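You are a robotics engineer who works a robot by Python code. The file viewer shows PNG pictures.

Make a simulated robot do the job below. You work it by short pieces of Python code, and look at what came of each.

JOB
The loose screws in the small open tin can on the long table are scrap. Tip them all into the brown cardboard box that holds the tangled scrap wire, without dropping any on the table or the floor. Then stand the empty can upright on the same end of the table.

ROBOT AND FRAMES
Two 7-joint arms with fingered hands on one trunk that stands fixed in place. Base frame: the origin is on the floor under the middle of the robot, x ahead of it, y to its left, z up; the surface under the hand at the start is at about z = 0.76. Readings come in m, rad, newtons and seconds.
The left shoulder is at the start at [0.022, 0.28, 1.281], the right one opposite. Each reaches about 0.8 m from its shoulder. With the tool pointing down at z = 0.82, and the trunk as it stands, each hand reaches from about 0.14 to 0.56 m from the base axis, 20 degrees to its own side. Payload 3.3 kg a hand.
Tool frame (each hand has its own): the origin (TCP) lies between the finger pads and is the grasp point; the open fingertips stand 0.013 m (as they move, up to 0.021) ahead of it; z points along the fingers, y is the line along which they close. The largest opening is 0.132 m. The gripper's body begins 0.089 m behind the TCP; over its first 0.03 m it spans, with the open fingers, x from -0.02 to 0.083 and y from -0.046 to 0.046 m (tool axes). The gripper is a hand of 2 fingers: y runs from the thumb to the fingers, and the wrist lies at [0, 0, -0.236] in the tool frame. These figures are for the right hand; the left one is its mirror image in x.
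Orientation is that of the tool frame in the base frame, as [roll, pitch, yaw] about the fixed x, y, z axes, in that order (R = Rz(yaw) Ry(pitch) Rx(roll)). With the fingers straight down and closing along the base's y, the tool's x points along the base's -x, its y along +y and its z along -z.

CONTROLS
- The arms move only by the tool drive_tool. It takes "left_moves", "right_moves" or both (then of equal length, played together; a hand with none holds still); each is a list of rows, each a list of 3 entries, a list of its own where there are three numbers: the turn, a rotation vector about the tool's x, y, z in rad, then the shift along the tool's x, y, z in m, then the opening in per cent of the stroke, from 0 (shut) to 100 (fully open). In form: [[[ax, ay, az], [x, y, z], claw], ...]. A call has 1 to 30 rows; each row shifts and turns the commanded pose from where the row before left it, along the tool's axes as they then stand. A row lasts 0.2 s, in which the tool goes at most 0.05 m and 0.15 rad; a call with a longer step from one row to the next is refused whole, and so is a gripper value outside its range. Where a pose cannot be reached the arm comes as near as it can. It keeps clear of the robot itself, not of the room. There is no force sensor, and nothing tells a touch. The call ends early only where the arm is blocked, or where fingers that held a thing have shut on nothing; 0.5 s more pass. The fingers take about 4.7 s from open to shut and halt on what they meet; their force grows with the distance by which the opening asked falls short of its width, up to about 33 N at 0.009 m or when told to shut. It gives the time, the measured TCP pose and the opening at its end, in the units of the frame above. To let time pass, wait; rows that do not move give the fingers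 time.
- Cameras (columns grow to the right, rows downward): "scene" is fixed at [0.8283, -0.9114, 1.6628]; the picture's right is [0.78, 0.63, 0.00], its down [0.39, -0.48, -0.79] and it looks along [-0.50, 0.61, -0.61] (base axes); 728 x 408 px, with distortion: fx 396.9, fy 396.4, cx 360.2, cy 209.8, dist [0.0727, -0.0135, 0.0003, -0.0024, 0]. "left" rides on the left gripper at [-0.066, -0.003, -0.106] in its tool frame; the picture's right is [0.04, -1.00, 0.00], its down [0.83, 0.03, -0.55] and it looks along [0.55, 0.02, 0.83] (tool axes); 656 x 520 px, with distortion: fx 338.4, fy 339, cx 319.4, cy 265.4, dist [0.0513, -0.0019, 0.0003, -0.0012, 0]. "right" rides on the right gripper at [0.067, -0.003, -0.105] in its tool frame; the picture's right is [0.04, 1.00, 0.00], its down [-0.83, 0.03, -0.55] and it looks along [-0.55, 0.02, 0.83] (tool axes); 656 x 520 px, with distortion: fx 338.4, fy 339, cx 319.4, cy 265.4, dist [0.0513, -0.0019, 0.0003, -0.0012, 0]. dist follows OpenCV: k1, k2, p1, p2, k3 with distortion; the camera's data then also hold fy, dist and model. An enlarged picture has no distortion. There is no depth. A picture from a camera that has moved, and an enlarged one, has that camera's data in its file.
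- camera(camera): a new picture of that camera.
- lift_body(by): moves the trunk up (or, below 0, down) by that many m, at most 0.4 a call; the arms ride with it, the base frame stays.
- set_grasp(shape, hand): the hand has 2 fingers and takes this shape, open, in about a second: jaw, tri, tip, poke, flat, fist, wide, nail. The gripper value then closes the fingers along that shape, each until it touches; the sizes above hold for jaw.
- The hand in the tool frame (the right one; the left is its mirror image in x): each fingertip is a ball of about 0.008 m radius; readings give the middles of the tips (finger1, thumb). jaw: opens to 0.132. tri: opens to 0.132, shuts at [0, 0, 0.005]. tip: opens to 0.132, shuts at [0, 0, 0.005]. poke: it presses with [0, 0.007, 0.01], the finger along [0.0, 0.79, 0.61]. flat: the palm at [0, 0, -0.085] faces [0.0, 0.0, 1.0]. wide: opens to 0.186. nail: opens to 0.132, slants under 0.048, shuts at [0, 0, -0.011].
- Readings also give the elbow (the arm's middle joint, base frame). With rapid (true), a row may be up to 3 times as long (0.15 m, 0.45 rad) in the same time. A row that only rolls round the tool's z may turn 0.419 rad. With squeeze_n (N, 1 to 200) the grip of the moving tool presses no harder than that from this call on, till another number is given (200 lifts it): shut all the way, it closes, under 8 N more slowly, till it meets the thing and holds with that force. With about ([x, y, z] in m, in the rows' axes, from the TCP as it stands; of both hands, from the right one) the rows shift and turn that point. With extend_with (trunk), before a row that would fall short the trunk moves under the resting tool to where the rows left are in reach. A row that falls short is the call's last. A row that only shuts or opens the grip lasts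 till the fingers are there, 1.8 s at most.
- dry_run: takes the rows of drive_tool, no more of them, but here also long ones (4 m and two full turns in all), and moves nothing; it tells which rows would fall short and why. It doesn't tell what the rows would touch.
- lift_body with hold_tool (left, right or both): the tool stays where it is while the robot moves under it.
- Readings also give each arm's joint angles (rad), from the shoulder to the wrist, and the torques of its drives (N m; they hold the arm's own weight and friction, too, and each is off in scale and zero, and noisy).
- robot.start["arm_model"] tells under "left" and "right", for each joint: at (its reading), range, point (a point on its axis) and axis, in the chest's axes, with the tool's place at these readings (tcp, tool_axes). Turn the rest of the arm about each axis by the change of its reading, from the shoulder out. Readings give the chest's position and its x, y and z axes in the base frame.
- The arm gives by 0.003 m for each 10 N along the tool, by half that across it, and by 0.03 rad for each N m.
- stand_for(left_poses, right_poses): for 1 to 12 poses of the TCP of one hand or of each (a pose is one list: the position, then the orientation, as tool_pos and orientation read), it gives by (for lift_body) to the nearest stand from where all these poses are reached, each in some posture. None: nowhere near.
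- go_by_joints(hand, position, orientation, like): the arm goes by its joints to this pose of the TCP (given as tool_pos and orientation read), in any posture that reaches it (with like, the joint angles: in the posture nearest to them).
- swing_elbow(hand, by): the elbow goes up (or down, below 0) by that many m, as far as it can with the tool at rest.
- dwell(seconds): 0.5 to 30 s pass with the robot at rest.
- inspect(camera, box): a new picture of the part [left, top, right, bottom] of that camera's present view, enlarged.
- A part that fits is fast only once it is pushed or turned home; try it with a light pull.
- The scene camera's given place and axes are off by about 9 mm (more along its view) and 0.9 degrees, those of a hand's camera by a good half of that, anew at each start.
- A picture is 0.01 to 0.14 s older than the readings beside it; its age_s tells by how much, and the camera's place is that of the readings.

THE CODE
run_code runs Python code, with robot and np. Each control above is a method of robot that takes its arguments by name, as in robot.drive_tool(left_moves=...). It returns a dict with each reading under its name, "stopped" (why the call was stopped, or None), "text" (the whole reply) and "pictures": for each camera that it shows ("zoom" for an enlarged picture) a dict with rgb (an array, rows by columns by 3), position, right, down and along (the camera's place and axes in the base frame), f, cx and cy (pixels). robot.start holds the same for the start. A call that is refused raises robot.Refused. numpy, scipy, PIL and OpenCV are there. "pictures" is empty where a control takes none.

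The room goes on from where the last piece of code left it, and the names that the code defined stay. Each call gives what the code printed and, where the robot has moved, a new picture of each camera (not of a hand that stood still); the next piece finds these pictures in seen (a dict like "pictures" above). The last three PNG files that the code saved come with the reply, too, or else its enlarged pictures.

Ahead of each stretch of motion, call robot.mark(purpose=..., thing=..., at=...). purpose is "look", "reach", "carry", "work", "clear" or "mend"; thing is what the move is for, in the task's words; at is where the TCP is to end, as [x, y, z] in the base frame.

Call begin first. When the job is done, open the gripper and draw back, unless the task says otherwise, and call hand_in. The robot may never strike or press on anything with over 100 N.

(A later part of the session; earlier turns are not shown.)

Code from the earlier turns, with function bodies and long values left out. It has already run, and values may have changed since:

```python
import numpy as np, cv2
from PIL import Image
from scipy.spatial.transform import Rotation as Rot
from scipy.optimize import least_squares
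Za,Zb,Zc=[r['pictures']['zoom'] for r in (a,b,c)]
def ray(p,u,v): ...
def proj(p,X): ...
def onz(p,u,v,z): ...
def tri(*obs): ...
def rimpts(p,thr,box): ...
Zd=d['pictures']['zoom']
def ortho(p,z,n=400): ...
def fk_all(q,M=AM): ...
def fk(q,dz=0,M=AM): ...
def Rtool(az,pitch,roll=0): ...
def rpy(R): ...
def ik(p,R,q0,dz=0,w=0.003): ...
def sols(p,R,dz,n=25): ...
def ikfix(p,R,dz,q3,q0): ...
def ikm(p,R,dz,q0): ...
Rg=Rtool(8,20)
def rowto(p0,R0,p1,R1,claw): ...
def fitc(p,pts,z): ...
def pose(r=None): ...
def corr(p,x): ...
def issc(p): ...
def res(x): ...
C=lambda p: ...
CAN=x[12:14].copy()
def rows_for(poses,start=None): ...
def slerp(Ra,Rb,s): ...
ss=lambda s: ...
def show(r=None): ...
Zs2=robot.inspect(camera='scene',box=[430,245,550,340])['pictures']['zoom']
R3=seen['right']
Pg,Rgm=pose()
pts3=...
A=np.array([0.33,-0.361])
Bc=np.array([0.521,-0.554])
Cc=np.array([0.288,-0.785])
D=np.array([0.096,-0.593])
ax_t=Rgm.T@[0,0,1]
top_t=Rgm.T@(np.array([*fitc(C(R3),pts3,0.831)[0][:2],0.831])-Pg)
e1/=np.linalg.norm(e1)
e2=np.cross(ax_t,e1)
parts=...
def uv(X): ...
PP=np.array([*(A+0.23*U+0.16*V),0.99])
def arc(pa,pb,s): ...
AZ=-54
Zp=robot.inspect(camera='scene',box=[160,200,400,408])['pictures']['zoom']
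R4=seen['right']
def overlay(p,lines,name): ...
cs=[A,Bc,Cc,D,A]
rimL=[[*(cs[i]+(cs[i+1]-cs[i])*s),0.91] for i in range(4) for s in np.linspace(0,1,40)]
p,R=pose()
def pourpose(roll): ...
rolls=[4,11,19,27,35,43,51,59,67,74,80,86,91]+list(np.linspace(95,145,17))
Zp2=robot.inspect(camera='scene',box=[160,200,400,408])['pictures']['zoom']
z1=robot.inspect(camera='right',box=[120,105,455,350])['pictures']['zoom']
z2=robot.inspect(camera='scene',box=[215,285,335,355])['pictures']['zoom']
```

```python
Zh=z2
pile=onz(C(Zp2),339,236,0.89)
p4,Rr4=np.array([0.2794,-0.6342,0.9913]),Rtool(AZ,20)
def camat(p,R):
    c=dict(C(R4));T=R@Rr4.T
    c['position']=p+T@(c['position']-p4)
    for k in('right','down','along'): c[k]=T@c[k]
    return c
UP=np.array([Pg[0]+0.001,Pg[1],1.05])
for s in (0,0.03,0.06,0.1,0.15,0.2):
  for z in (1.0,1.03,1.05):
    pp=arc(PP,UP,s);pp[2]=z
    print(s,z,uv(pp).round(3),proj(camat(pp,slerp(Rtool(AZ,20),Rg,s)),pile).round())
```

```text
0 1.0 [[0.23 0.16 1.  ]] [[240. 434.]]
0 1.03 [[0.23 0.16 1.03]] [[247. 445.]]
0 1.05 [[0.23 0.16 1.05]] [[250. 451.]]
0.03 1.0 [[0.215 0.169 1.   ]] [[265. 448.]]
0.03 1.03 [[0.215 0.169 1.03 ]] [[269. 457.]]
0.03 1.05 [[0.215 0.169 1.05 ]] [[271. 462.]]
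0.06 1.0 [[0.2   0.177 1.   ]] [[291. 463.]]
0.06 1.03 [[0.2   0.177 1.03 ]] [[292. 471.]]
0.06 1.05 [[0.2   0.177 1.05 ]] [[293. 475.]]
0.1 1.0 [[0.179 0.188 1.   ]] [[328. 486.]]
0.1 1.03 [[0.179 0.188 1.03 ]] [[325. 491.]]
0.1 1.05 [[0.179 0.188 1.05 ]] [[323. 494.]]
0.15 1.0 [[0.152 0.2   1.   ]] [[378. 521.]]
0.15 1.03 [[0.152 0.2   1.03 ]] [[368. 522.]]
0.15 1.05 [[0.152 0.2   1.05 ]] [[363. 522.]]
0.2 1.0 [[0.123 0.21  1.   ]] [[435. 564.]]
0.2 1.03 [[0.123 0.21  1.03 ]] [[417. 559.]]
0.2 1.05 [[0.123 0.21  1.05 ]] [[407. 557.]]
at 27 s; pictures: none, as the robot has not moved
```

```python
P1=arc(PP,UP,0.06);P1[2]=1.02;Rb=slerp(Rtool(AZ,20),Rg,0.06)
p,R=pose()
w=np.array([0.4,0.8]+[1]*16+[0.7,0.35]);sv=np.cumsum(w)/w.sum()
poses=[(p+(P1-p)*s,slerp(R,Rb,s),0) for s in sv]
rows=rows_for(poses);print(max(np.linalg.norm(r_[0]) for r_ in rows))
robot.mark(purpose='carry',thing='empty can',at=Pg.tolist())
last=robot.drive_tool(right_moves=rows);show()
Z5=robot.inspect(camera='right',box=[200,390,380,520])['pictures']['zoom']
Z6=robot.inspect(camera='scene',box=[215,285,335,355])['pictures']['zoom']
```

```text
0.13743388370563292
stopped None
time: 31.8
right_tool_pos: [0.313, -0.6298, 1.0203]
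right_orientation: [-3.14, -1.218, -0.876]
right_gripper_width: 0.0679
right_shape: jaw
right_fingertips: [[0.0004, 0.0398, 0.0049], [0.0003, -0.0442, 0.0049]]
right_joint angles: [-0.497, 0.412, 0.305, 2.164, 0.654, -0.813, 1.881]
right_joint torques: [1.03, 7.12, 3.67, 5.38, 0.54, 0.99, -0.03]
right_elbow: [-0.0799, -0.4017, 1.068]
right joints allow a turn about the tool's z of: [1.396, -5.236]
trunk travel left (down, up): [-0.592, 0.168]
chest position: [0.0037, -0.0031, 1.3106]
chest axes: [[1.0, 0.0, -0.0072], [0.0, 1.0, 0.0022], [0.0072, -0.0022, 1.0]]
at 32 s; pictures: scene, right, 043_zoom.png, 044_zoom.png
```

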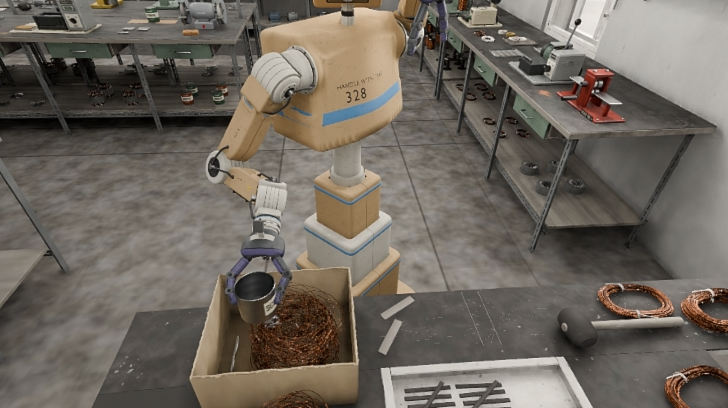

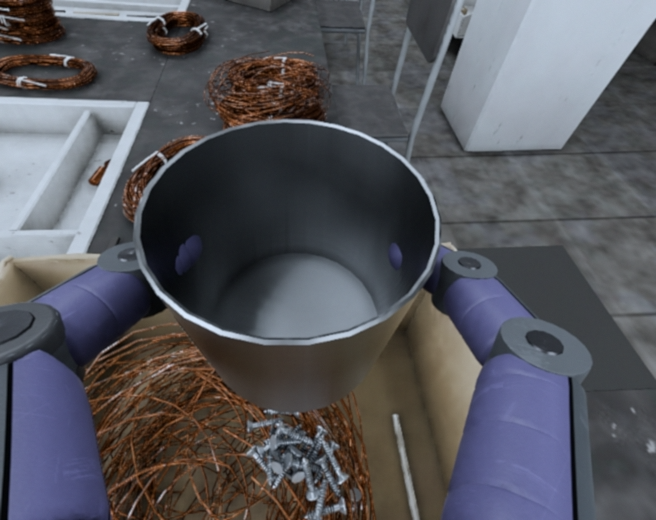

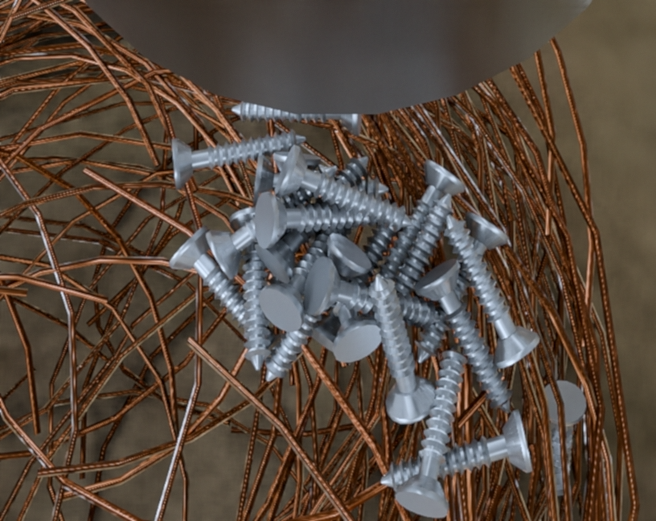

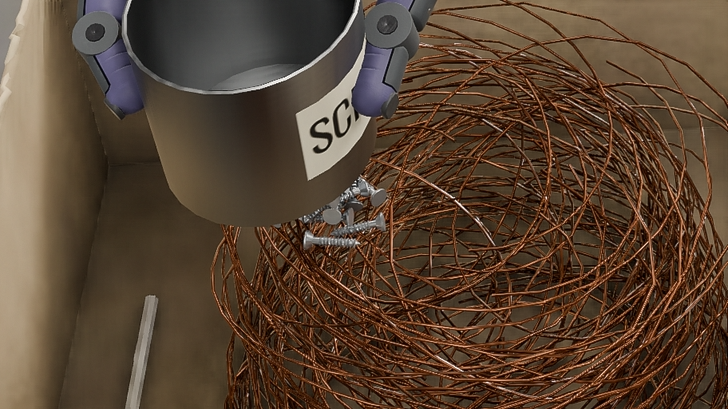

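```python
for a_,b_ in (((381,222),(180,163)),((360,243),(234,110)),((378,198),(187,248)),((244,212),(565,402))):
    X,e=tri((C(Zh),*a_),(C(Z5),*b_));print(uv(X).round(3),e)
R5=seen['right']
def rimfit(p):
    g=cv2.GaussianBlur(p['rgb'].astype(np.float32).mean(2),(0,0),1.0);out=[]
    el=cv2.fitEllipse(pts3.astype(np.float32));c=np.array(el[0])
    for q in cv2.ellipse2Poly((int(c[0]),int(c[1])),(int(el[1][0]/2),int(el[1][1]/2)),int(el[2]),0,360,10):
        d=(q-c)/np.linalg.norm(q-c);ts=np.arange(-10,16,0.5);P_=q+np.outer(ts,d)
        val=lambda P_:cv2.remap(g,P_[None,:,0].astype(np.float32),P_[None,:,1].astype(np.float32),cv2.INTER_LINEAR)[0]
        sc=val(P_+1.5*d)-val(P_-1.5*d);out.append(P_[sc.argmax()])
    return np.array(out)
def canpose(pic,pp,RR):
    pts=rimfit(pic);rs=[ray(C(pic),*q) for q in pts]
    o=RR.T@(rs[0][0]-pp);ds=np.array([RR.T@d for _,d in rs])
    def f(x):
        a_=Rot.from_rotvec(x[3]*e1+x[4]*e2).apply(ax_t);t=((x[:3]-o)@a_)/(ds@a_)
        return np.linalg.norm(o+ds*t[:,None]-x[:3],axis=1)-0.0388
    r=least_squares(f,[*top_t,0,0],loss='soft_l1',f_scale=0.0005);return r.x.round(4),np.median(np.abs(r.fun)).round(5)
print(canpose(R3,Pg,Rgm),canpose(R5,*pose()))
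Image.fromarray(np.hstack([R3['rgb'][100:430,110:470],R5['rgb'][100:430,110:470]])).resize((1440,660)).save('cmp.png')
```

```text
[[0.171 0.153 0.903]] [0.0003, 0.0003]
[[0.179 0.161 0.901]] [0.0, 0.0]
[[0.173 0.141 0.903]] [0.0006, 0.0006]
[[0.232 0.119 0.871]] [0.0006, 0.0006]
(array([ 0.0292, -0.0016, -0.0127,  0.0017, -0.0036]), np.float64(6e-05)) (array([ 0.0292, -0.002 , -0.0147,  0.0472,  0.0012]), np.float64(0.0001))
at 32 s; pictures: cmp.png
```

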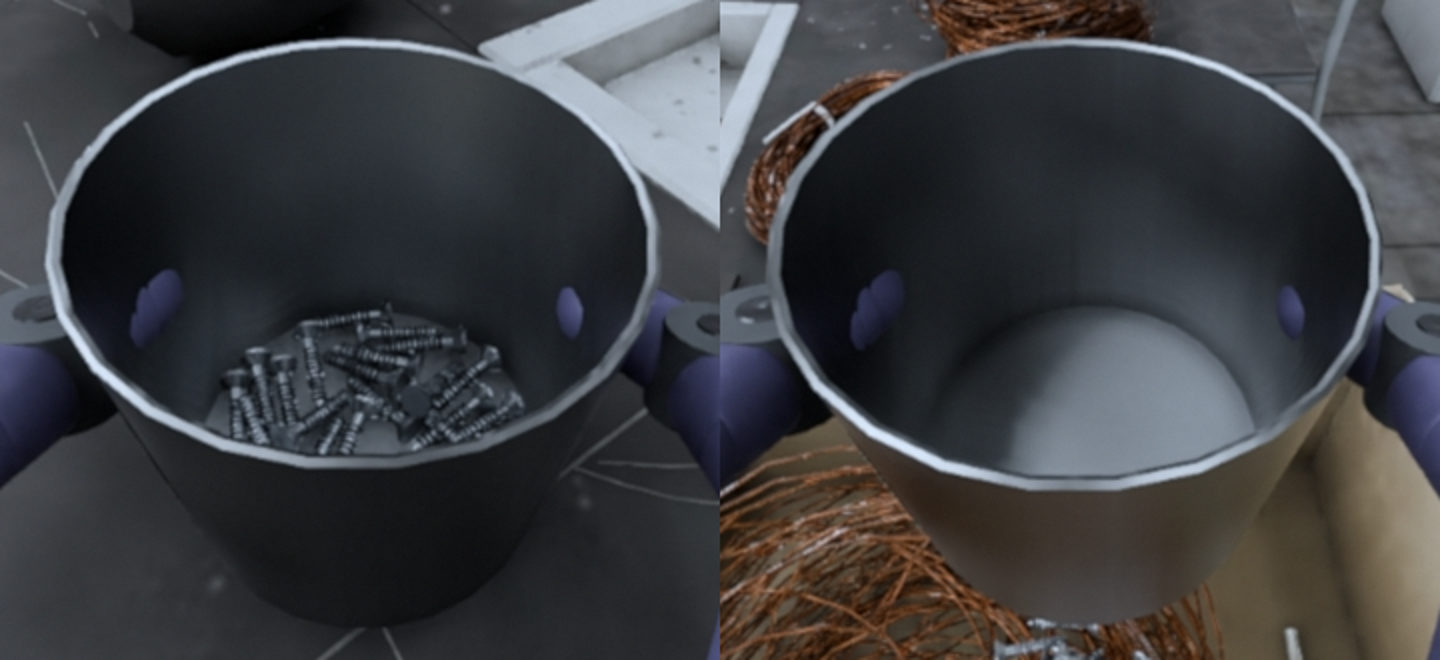

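```python
for a_,b_ in (((333,199),(270,220)),((331,215),(288,170)),((314,181),(347,254)),((344,184),(281,305)),((344,184),(320,283)),((326,166),(356,340)),((305,157),(409,405)),((274,219),(445,176)),((261,205),(487,230))):
    X,e=tri((C(Zh),*a_),(C(Z5),*b_));print(a_,b_,uv(X).round(3),e)
print(tri((C(Zc),519,308),(C(R5),8,258),(C(Zd),348,511)),tri((C(Zc),137,335),(C(R5),450,243)))
Image.fromarray(Zh['rgb'][120:270,220:410]).resize((950,750),Image.LANCZOS).save('hz.png')
```

```text
(333, 199) (270, 220) [[0.188 0.144 0.908]] [0.0025, 0.0025]
(331, 215) (288, 170) [[0.189 0.15  0.906]] [0.0013, 0.0013]
(314, 181) (347, 254) [[0.197 0.137 0.911]] [0.0005, 0.0005]
(344, 184) (281, 305) [[0.187 0.133 0.902]] [0.0005, 0.0005]
(344, 184) (320, 283) [[0.19  0.134 0.903]] [0.0026, 0.0026]
(326, 166) (356, 340) [[0.196 0.127 0.905]] [0.0015, 0.0015]
(305, 157) (409, 405) [[0.205 0.118 0.902]] [0.0004, 0.0004]
(274, 219) (445, 176) [[0.213 0.148 0.903]] [0.0002, 0.0002]
(261, 205) (487, 230) [[0.219 0.141 0.902]] [0.0002, 0.0002]
(array([ 0.5221, -0.5552,  0.9135]), [0.0008, 0.0014, 0.0016]) (array([ 0.2929, -0.7855,  0.9162]), [0.0011, 0.0011])
at 32 s; pictures: hz.png
```

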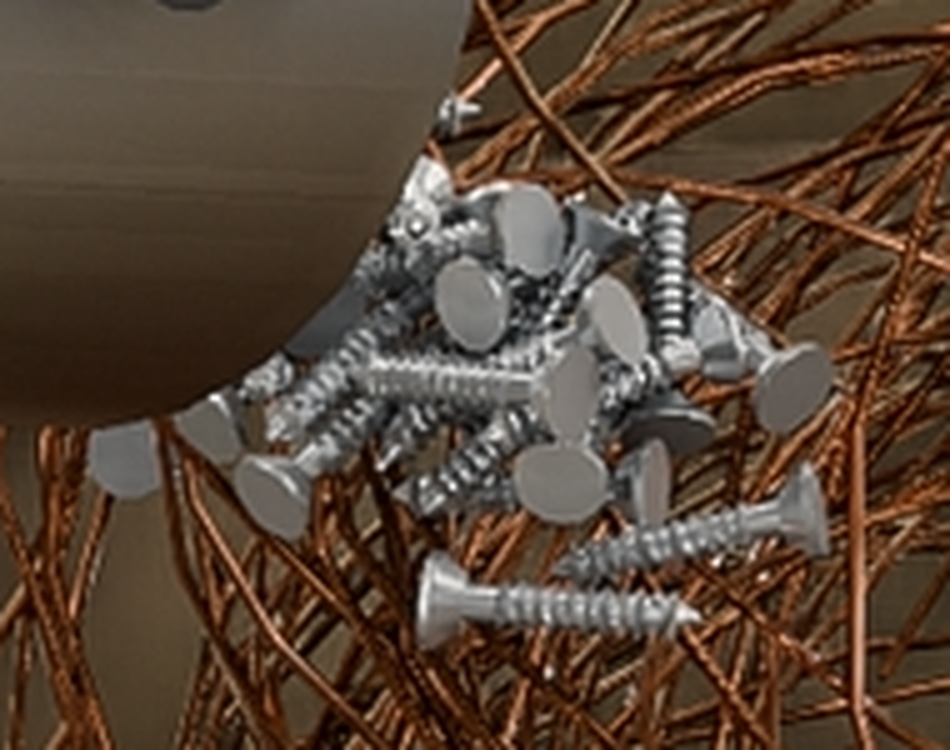

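```python
for a_,b_ in (((333,199),(290,170)),((291,195),(410,222))):
    X,e=tri((C(Zh),*a_),(C(Z5),*b_));print(uv(X).round(3),e)
Rs=Rtool(8,22.4);UP=np.array([0.676,-0.130,1.05])
p,R=pose();n=22
back=[(arc(p,UP,ss(i/n)),slerp(R,Rs,ss(i/n)),0) for i in range(1,n+1)]
rows=rows_for(back);print(max(np.linalg.norm(r_[1]) for r_ in rows))
t=robot.dry_run(right_moves=rows)['text'];print(t)
if t.startswith('every row'):
    robot.mark(purpose='carry',thing='empty can',at=[0.676,-0.130,0.7987])
    last=robot.drive_tool(right_moves=rows);show()
    el=np.array(last['right_elbow']);print('elbow uv',uv(el))
    if last['stopped'] is None and np.linalg.norm(pose()[0]-UP)<0.008 and uv(el)[0,1]<-0.10:
        last=robot.lift_body(by=float(0.807-pose()[0][2]));show()
```

```text
[[0.189 0.149 0.913]] [0.0002, 0.0002]
[[0.206 0.141 0.908]] [0.0, 0.0]
0.04549936094930433
every row is in reach
right fingertips at the last pose, as now bent (base frame): [[0.688, -0.17, 1.046], [0.677, -0.085, 1.046]]
stopped None
time: 36.5
right_tool_pos: [0.677, -0.1324, 1.0485]
right_orientation: [3.134, -1.178, 0.141]
right_gripper_width: 0.0679
right_shape: jaw
right_fingertips: [[0.0004, 0.0398, 0.0049], [0.0003, -0.0442, 0.0049]]
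right_joint angles: [0.648, 0.003, -0.501, 1.276, 0.182, -0.735, 1.826]
right_joint torques: [13.22, -2.4, 1.98, 6.01, 0.49, 0.99, -0.03]
right_elbow: [0.2179, -0.2673, 1.0915]
right joints allow a turn about the tool's z of: [0.698, -6.283]
trunk travel left (down, up): [-0.592, 0.168]
chest position: [0.006, -0.0001, 1.3093]
chest axes: [[1.0, 0.0, -0.0091], [0.0, 1.0, 0.0006], [0.0091, -0.0006, 1.0]]
elbow uv [[ 0.01363654 -0.1454882   1.0915    ]]
stopped None
time: 40.0
right_tool_pos: [0.6784, -0.1304, 0.8074]
right_orientation: [3.134, -1.179, 0.141]
right_gripper_width: 0.0679
right_shape: jaw
right_fingertips: [[0.0004, 0.0398, 0.0049], [0.0003, -0.0442, 0.0049]]
right_joint angles: [0.677, 0.017, -0.522, 1.358, 0.213, -0.771, 1.813]
right_joint torques: [12.19, -2.77, 1.98, 5.67, 0.34, 1.09, 0.07]
right_elbow: [0.222, -0.2716, 0.8434]
trunk travel left (down, up): [-0.351, 0.41]
chest position: [0.0197, 0.0007, 1.0696]
chest axes: [[0.9968, 0.0001, -0.0795], [0.0, 1.0, 0.0007], [0.0795, -0.0007, 0.9968]]
at 40 s; pictures: scene, right, left
```

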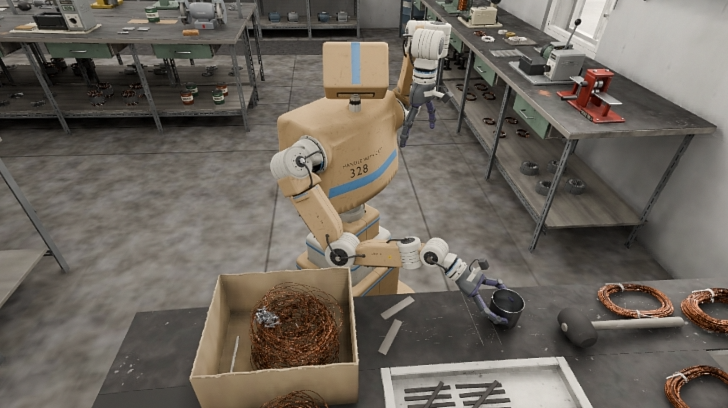

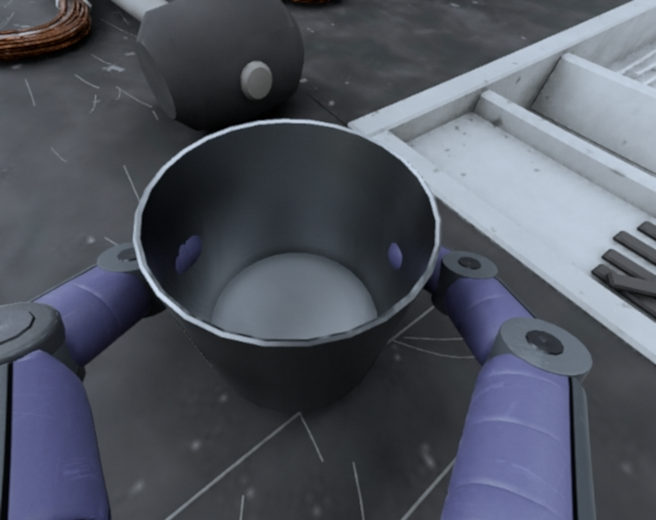

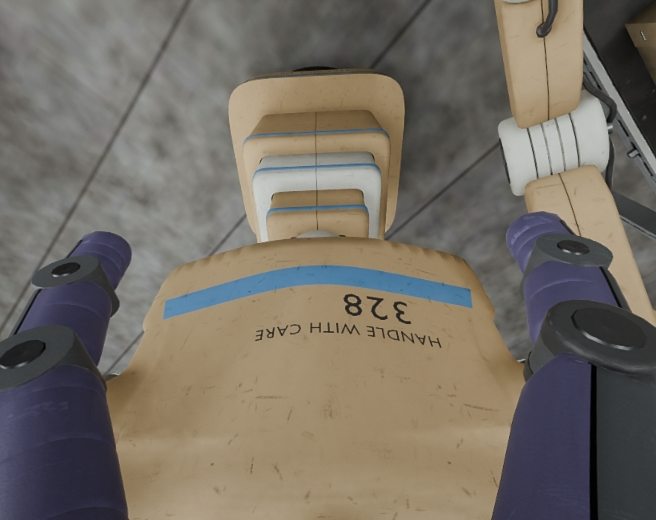

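```python
p,R=pose();print(canpose(seen['right'],p,R))
T=np.array([0.677,-0.1304,0.798])
robot.mark(purpose='carry',thing='empty can',at=T.tolist())
last=robot.drive_tool(right_moves=rows_for([(p+(T-p)*s,R,0) for s in (0.4,0.75,0.92,1)]));show()
p,R=pose()
if last['stopped'] is None and p[2]<0.8005:
    E=p+[-0.02,-0.003,0.19]
    robot.mark(purpose='clear',thing='empty can',at=E.tolist())
    last=robot.drive_tool(right_moves=[[[0,0,0],[0,0,0],85]]);show()
```

```text
(array([ 0.0272, -0.0019, -0.0146,  0.0493, -0.002 ]), np.float64(9e-05))
stopped None
time: 41.0
right_tool_pos: [0.6766, -0.1295, 0.7992]
right_orientation: [3.137, -1.18, 0.141]
right_gripper_width: 0.0679
right_shape: jaw
right_fingertips: [[0.0004, 0.0398, 0.0049], [0.0003, -0.0442, 0.0049]]
right_joint angles: [0.665, 0.017, -0.525, 1.346, 0.218, -0.747, 1.812]
right_joint torques: [11.01, -1.71, 1.94, 4.43, 0.27, 0.52, 0.02]
right_elbow: [0.216, -0.27, 0.8391]
right joints allow a turn about the tool's z of: [0.698, -6.283]
trunk travel left (down, up): [-0.351, 0.41]
chest position: [0.0196, 0.0007, 1.0695]
chest axes: [[0.9968, 0.0001, -0.0794], [0.0, 1.0, 0.0006], [0.0794, -0.0006, 0.9968]]
stopped None
time: 42.4
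right_tool_pos: [0.6763, -0.1312, 0.7971]
right_orientation: [3.135, -1.178, 0.139]
right_gripper_width: 0.1122
right_shape: jaw
right_fingertips: [[0.0007, 0.0637, 0.005], [0.0001, -0.0645, 0.0047]]
right_joint angles: [0.663, 0.016, -0.525, 1.342, 0.218, -0.745, 1.812]
right_joint torques: [11.38, -2.24, 1.76, 5.46, 0.36, 0.77, 0.01]
right_elbow: [0.216, -0.27, 0.8391]
right joints allow a turn about the tool's z of: [0.698, -6.283]
trunk travel left (down, up): [-0.351, 0.41]
chest position: [0.0197, 0.0007, 1.0695]
chest axes: [[0.9968, 0.0001, -0.0795], [0.0, 1.0, 0.0007], [0.0795, -0.0007, 0.9968]]
at 42 s; pictures: scene, right
```

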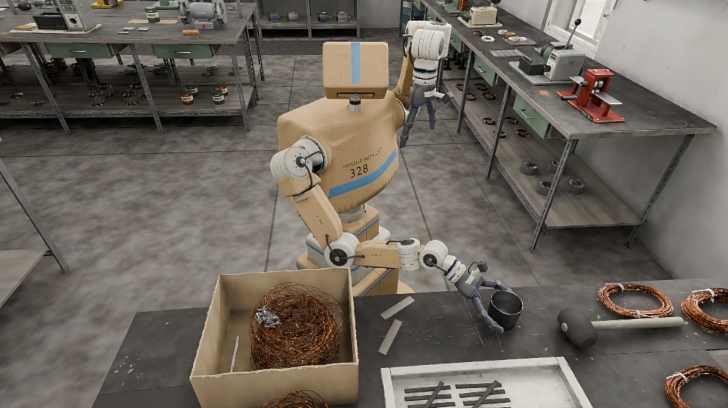

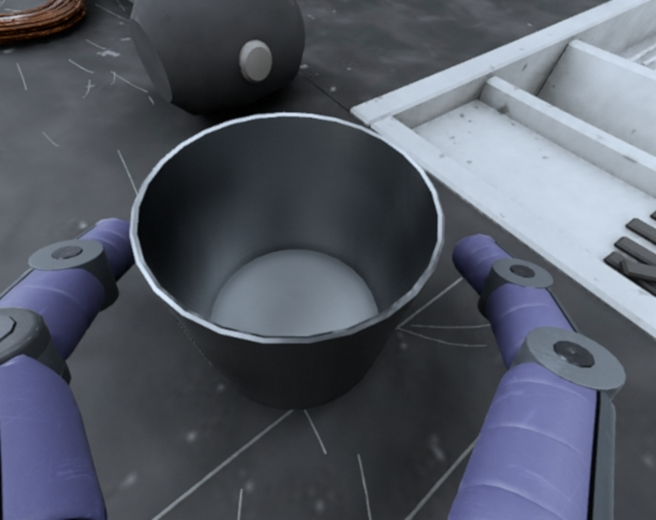

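```python
p,R=pose();E=p+[-0.01,-0.002,0.19];n=8
rows=rows_for([(p+(E-p)*ss(i/n),R,min(100,85+4*i)) for i in range(1,n+1)])
t=robot.dry_run(right_moves=rows)['text'];print(t)
if t.startswith('every row'):
    robot.mark(purpose='clear',thing='empty can',at=E.tolist())
    last=robot.drive_tool(right_moves=rows);show()
    u,v=proj(C(last['pictures'].get('right') or robot.camera(camera='right')['pictures']['right']),[*CAN,0.81])[0];print(u,v)
    robot.inspect(camera='right',box=[int(u-75),int(min(v+65,520)-130),int(u+75),int(min(v+65,520))])
    robot.inspect(camera='scene',box=[90,230,410,408])
    robot.inspect(camera='scene',box=[340,260,600,408])
```

```text
every row is in reach
right fingertips at the last pose, as now bent (base frame): [[0.68, -0.195, 0.985], [0.662, -0.067, 0.985]]
stopped None
time: 44.5
right_tool_pos: [0.6666, -0.1316, 0.9882]
right_orientation: [3.135, -1.178, 0.139]
right_gripper_width: 0.1304
right_shape: jaw
right_fingertips: [[0.0002, 0.0738, 0.0044], [-0.0001, -0.0743, 0.004]]
right_joint angles: [0.941, -0.037, -0.41, 1.613, 0.152, -1.29, 1.749]
right_joint torques: [12.87, -1.66, 1.88, 4.47, 0.29, 0.71, 0.07]
right_elbow: [0.2736, -0.2577, 0.8979]
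right joints allow a turn about the tool's z of: [1.047, -6.283]
trunk travel left (down, up): [-0.351, 0.41]
chest position: [0.0199, 0.0007, 1.0695]
chest axes: [[0.9968, 0.0, -0.0797], [0.0, 1.0, 0.0006], [0.0797, -0.0006, 0.9968]]
300.6242457447575 385.0559860526757
at 44 s; pictures: scene, right, 056_zoom.png, 057_zoom.png, 058_zoom.png
```

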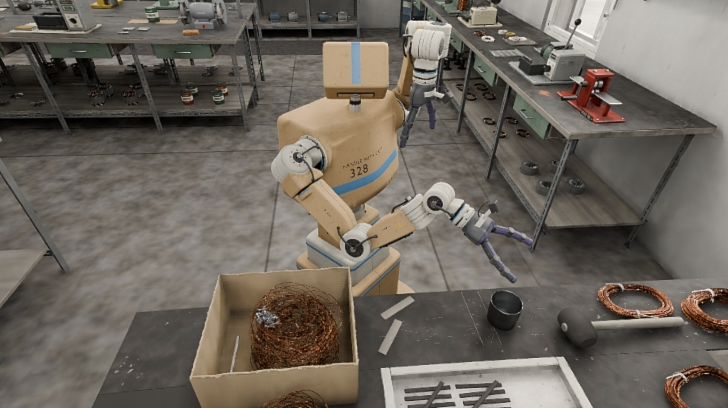

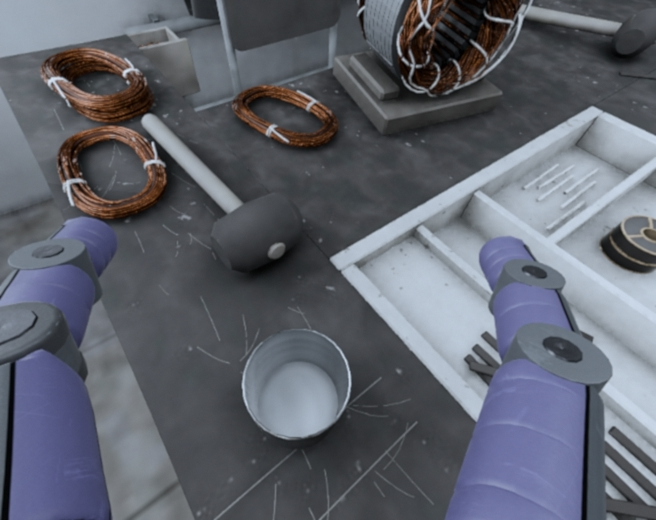

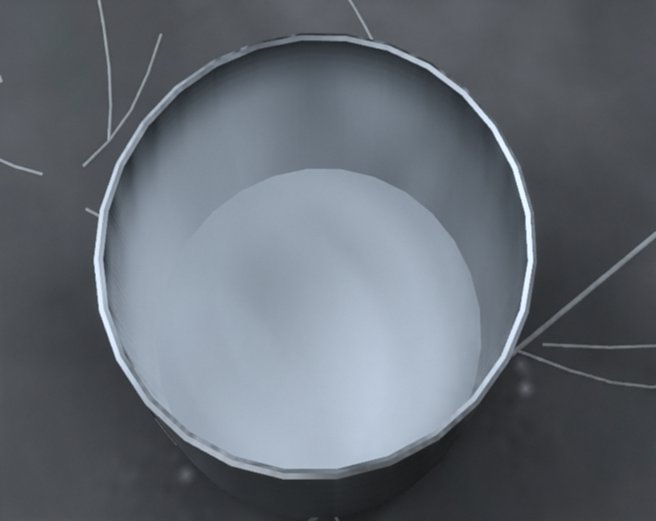

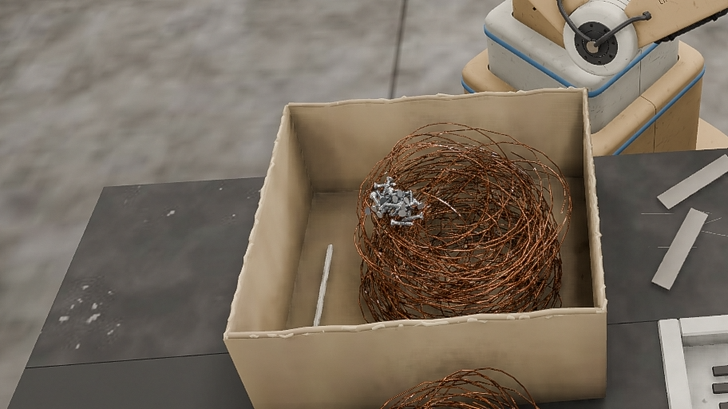

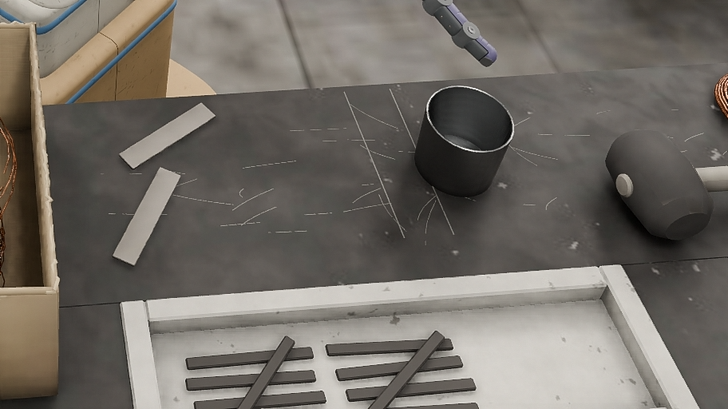

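Request:
hand_in()

```text
Handed in.
```

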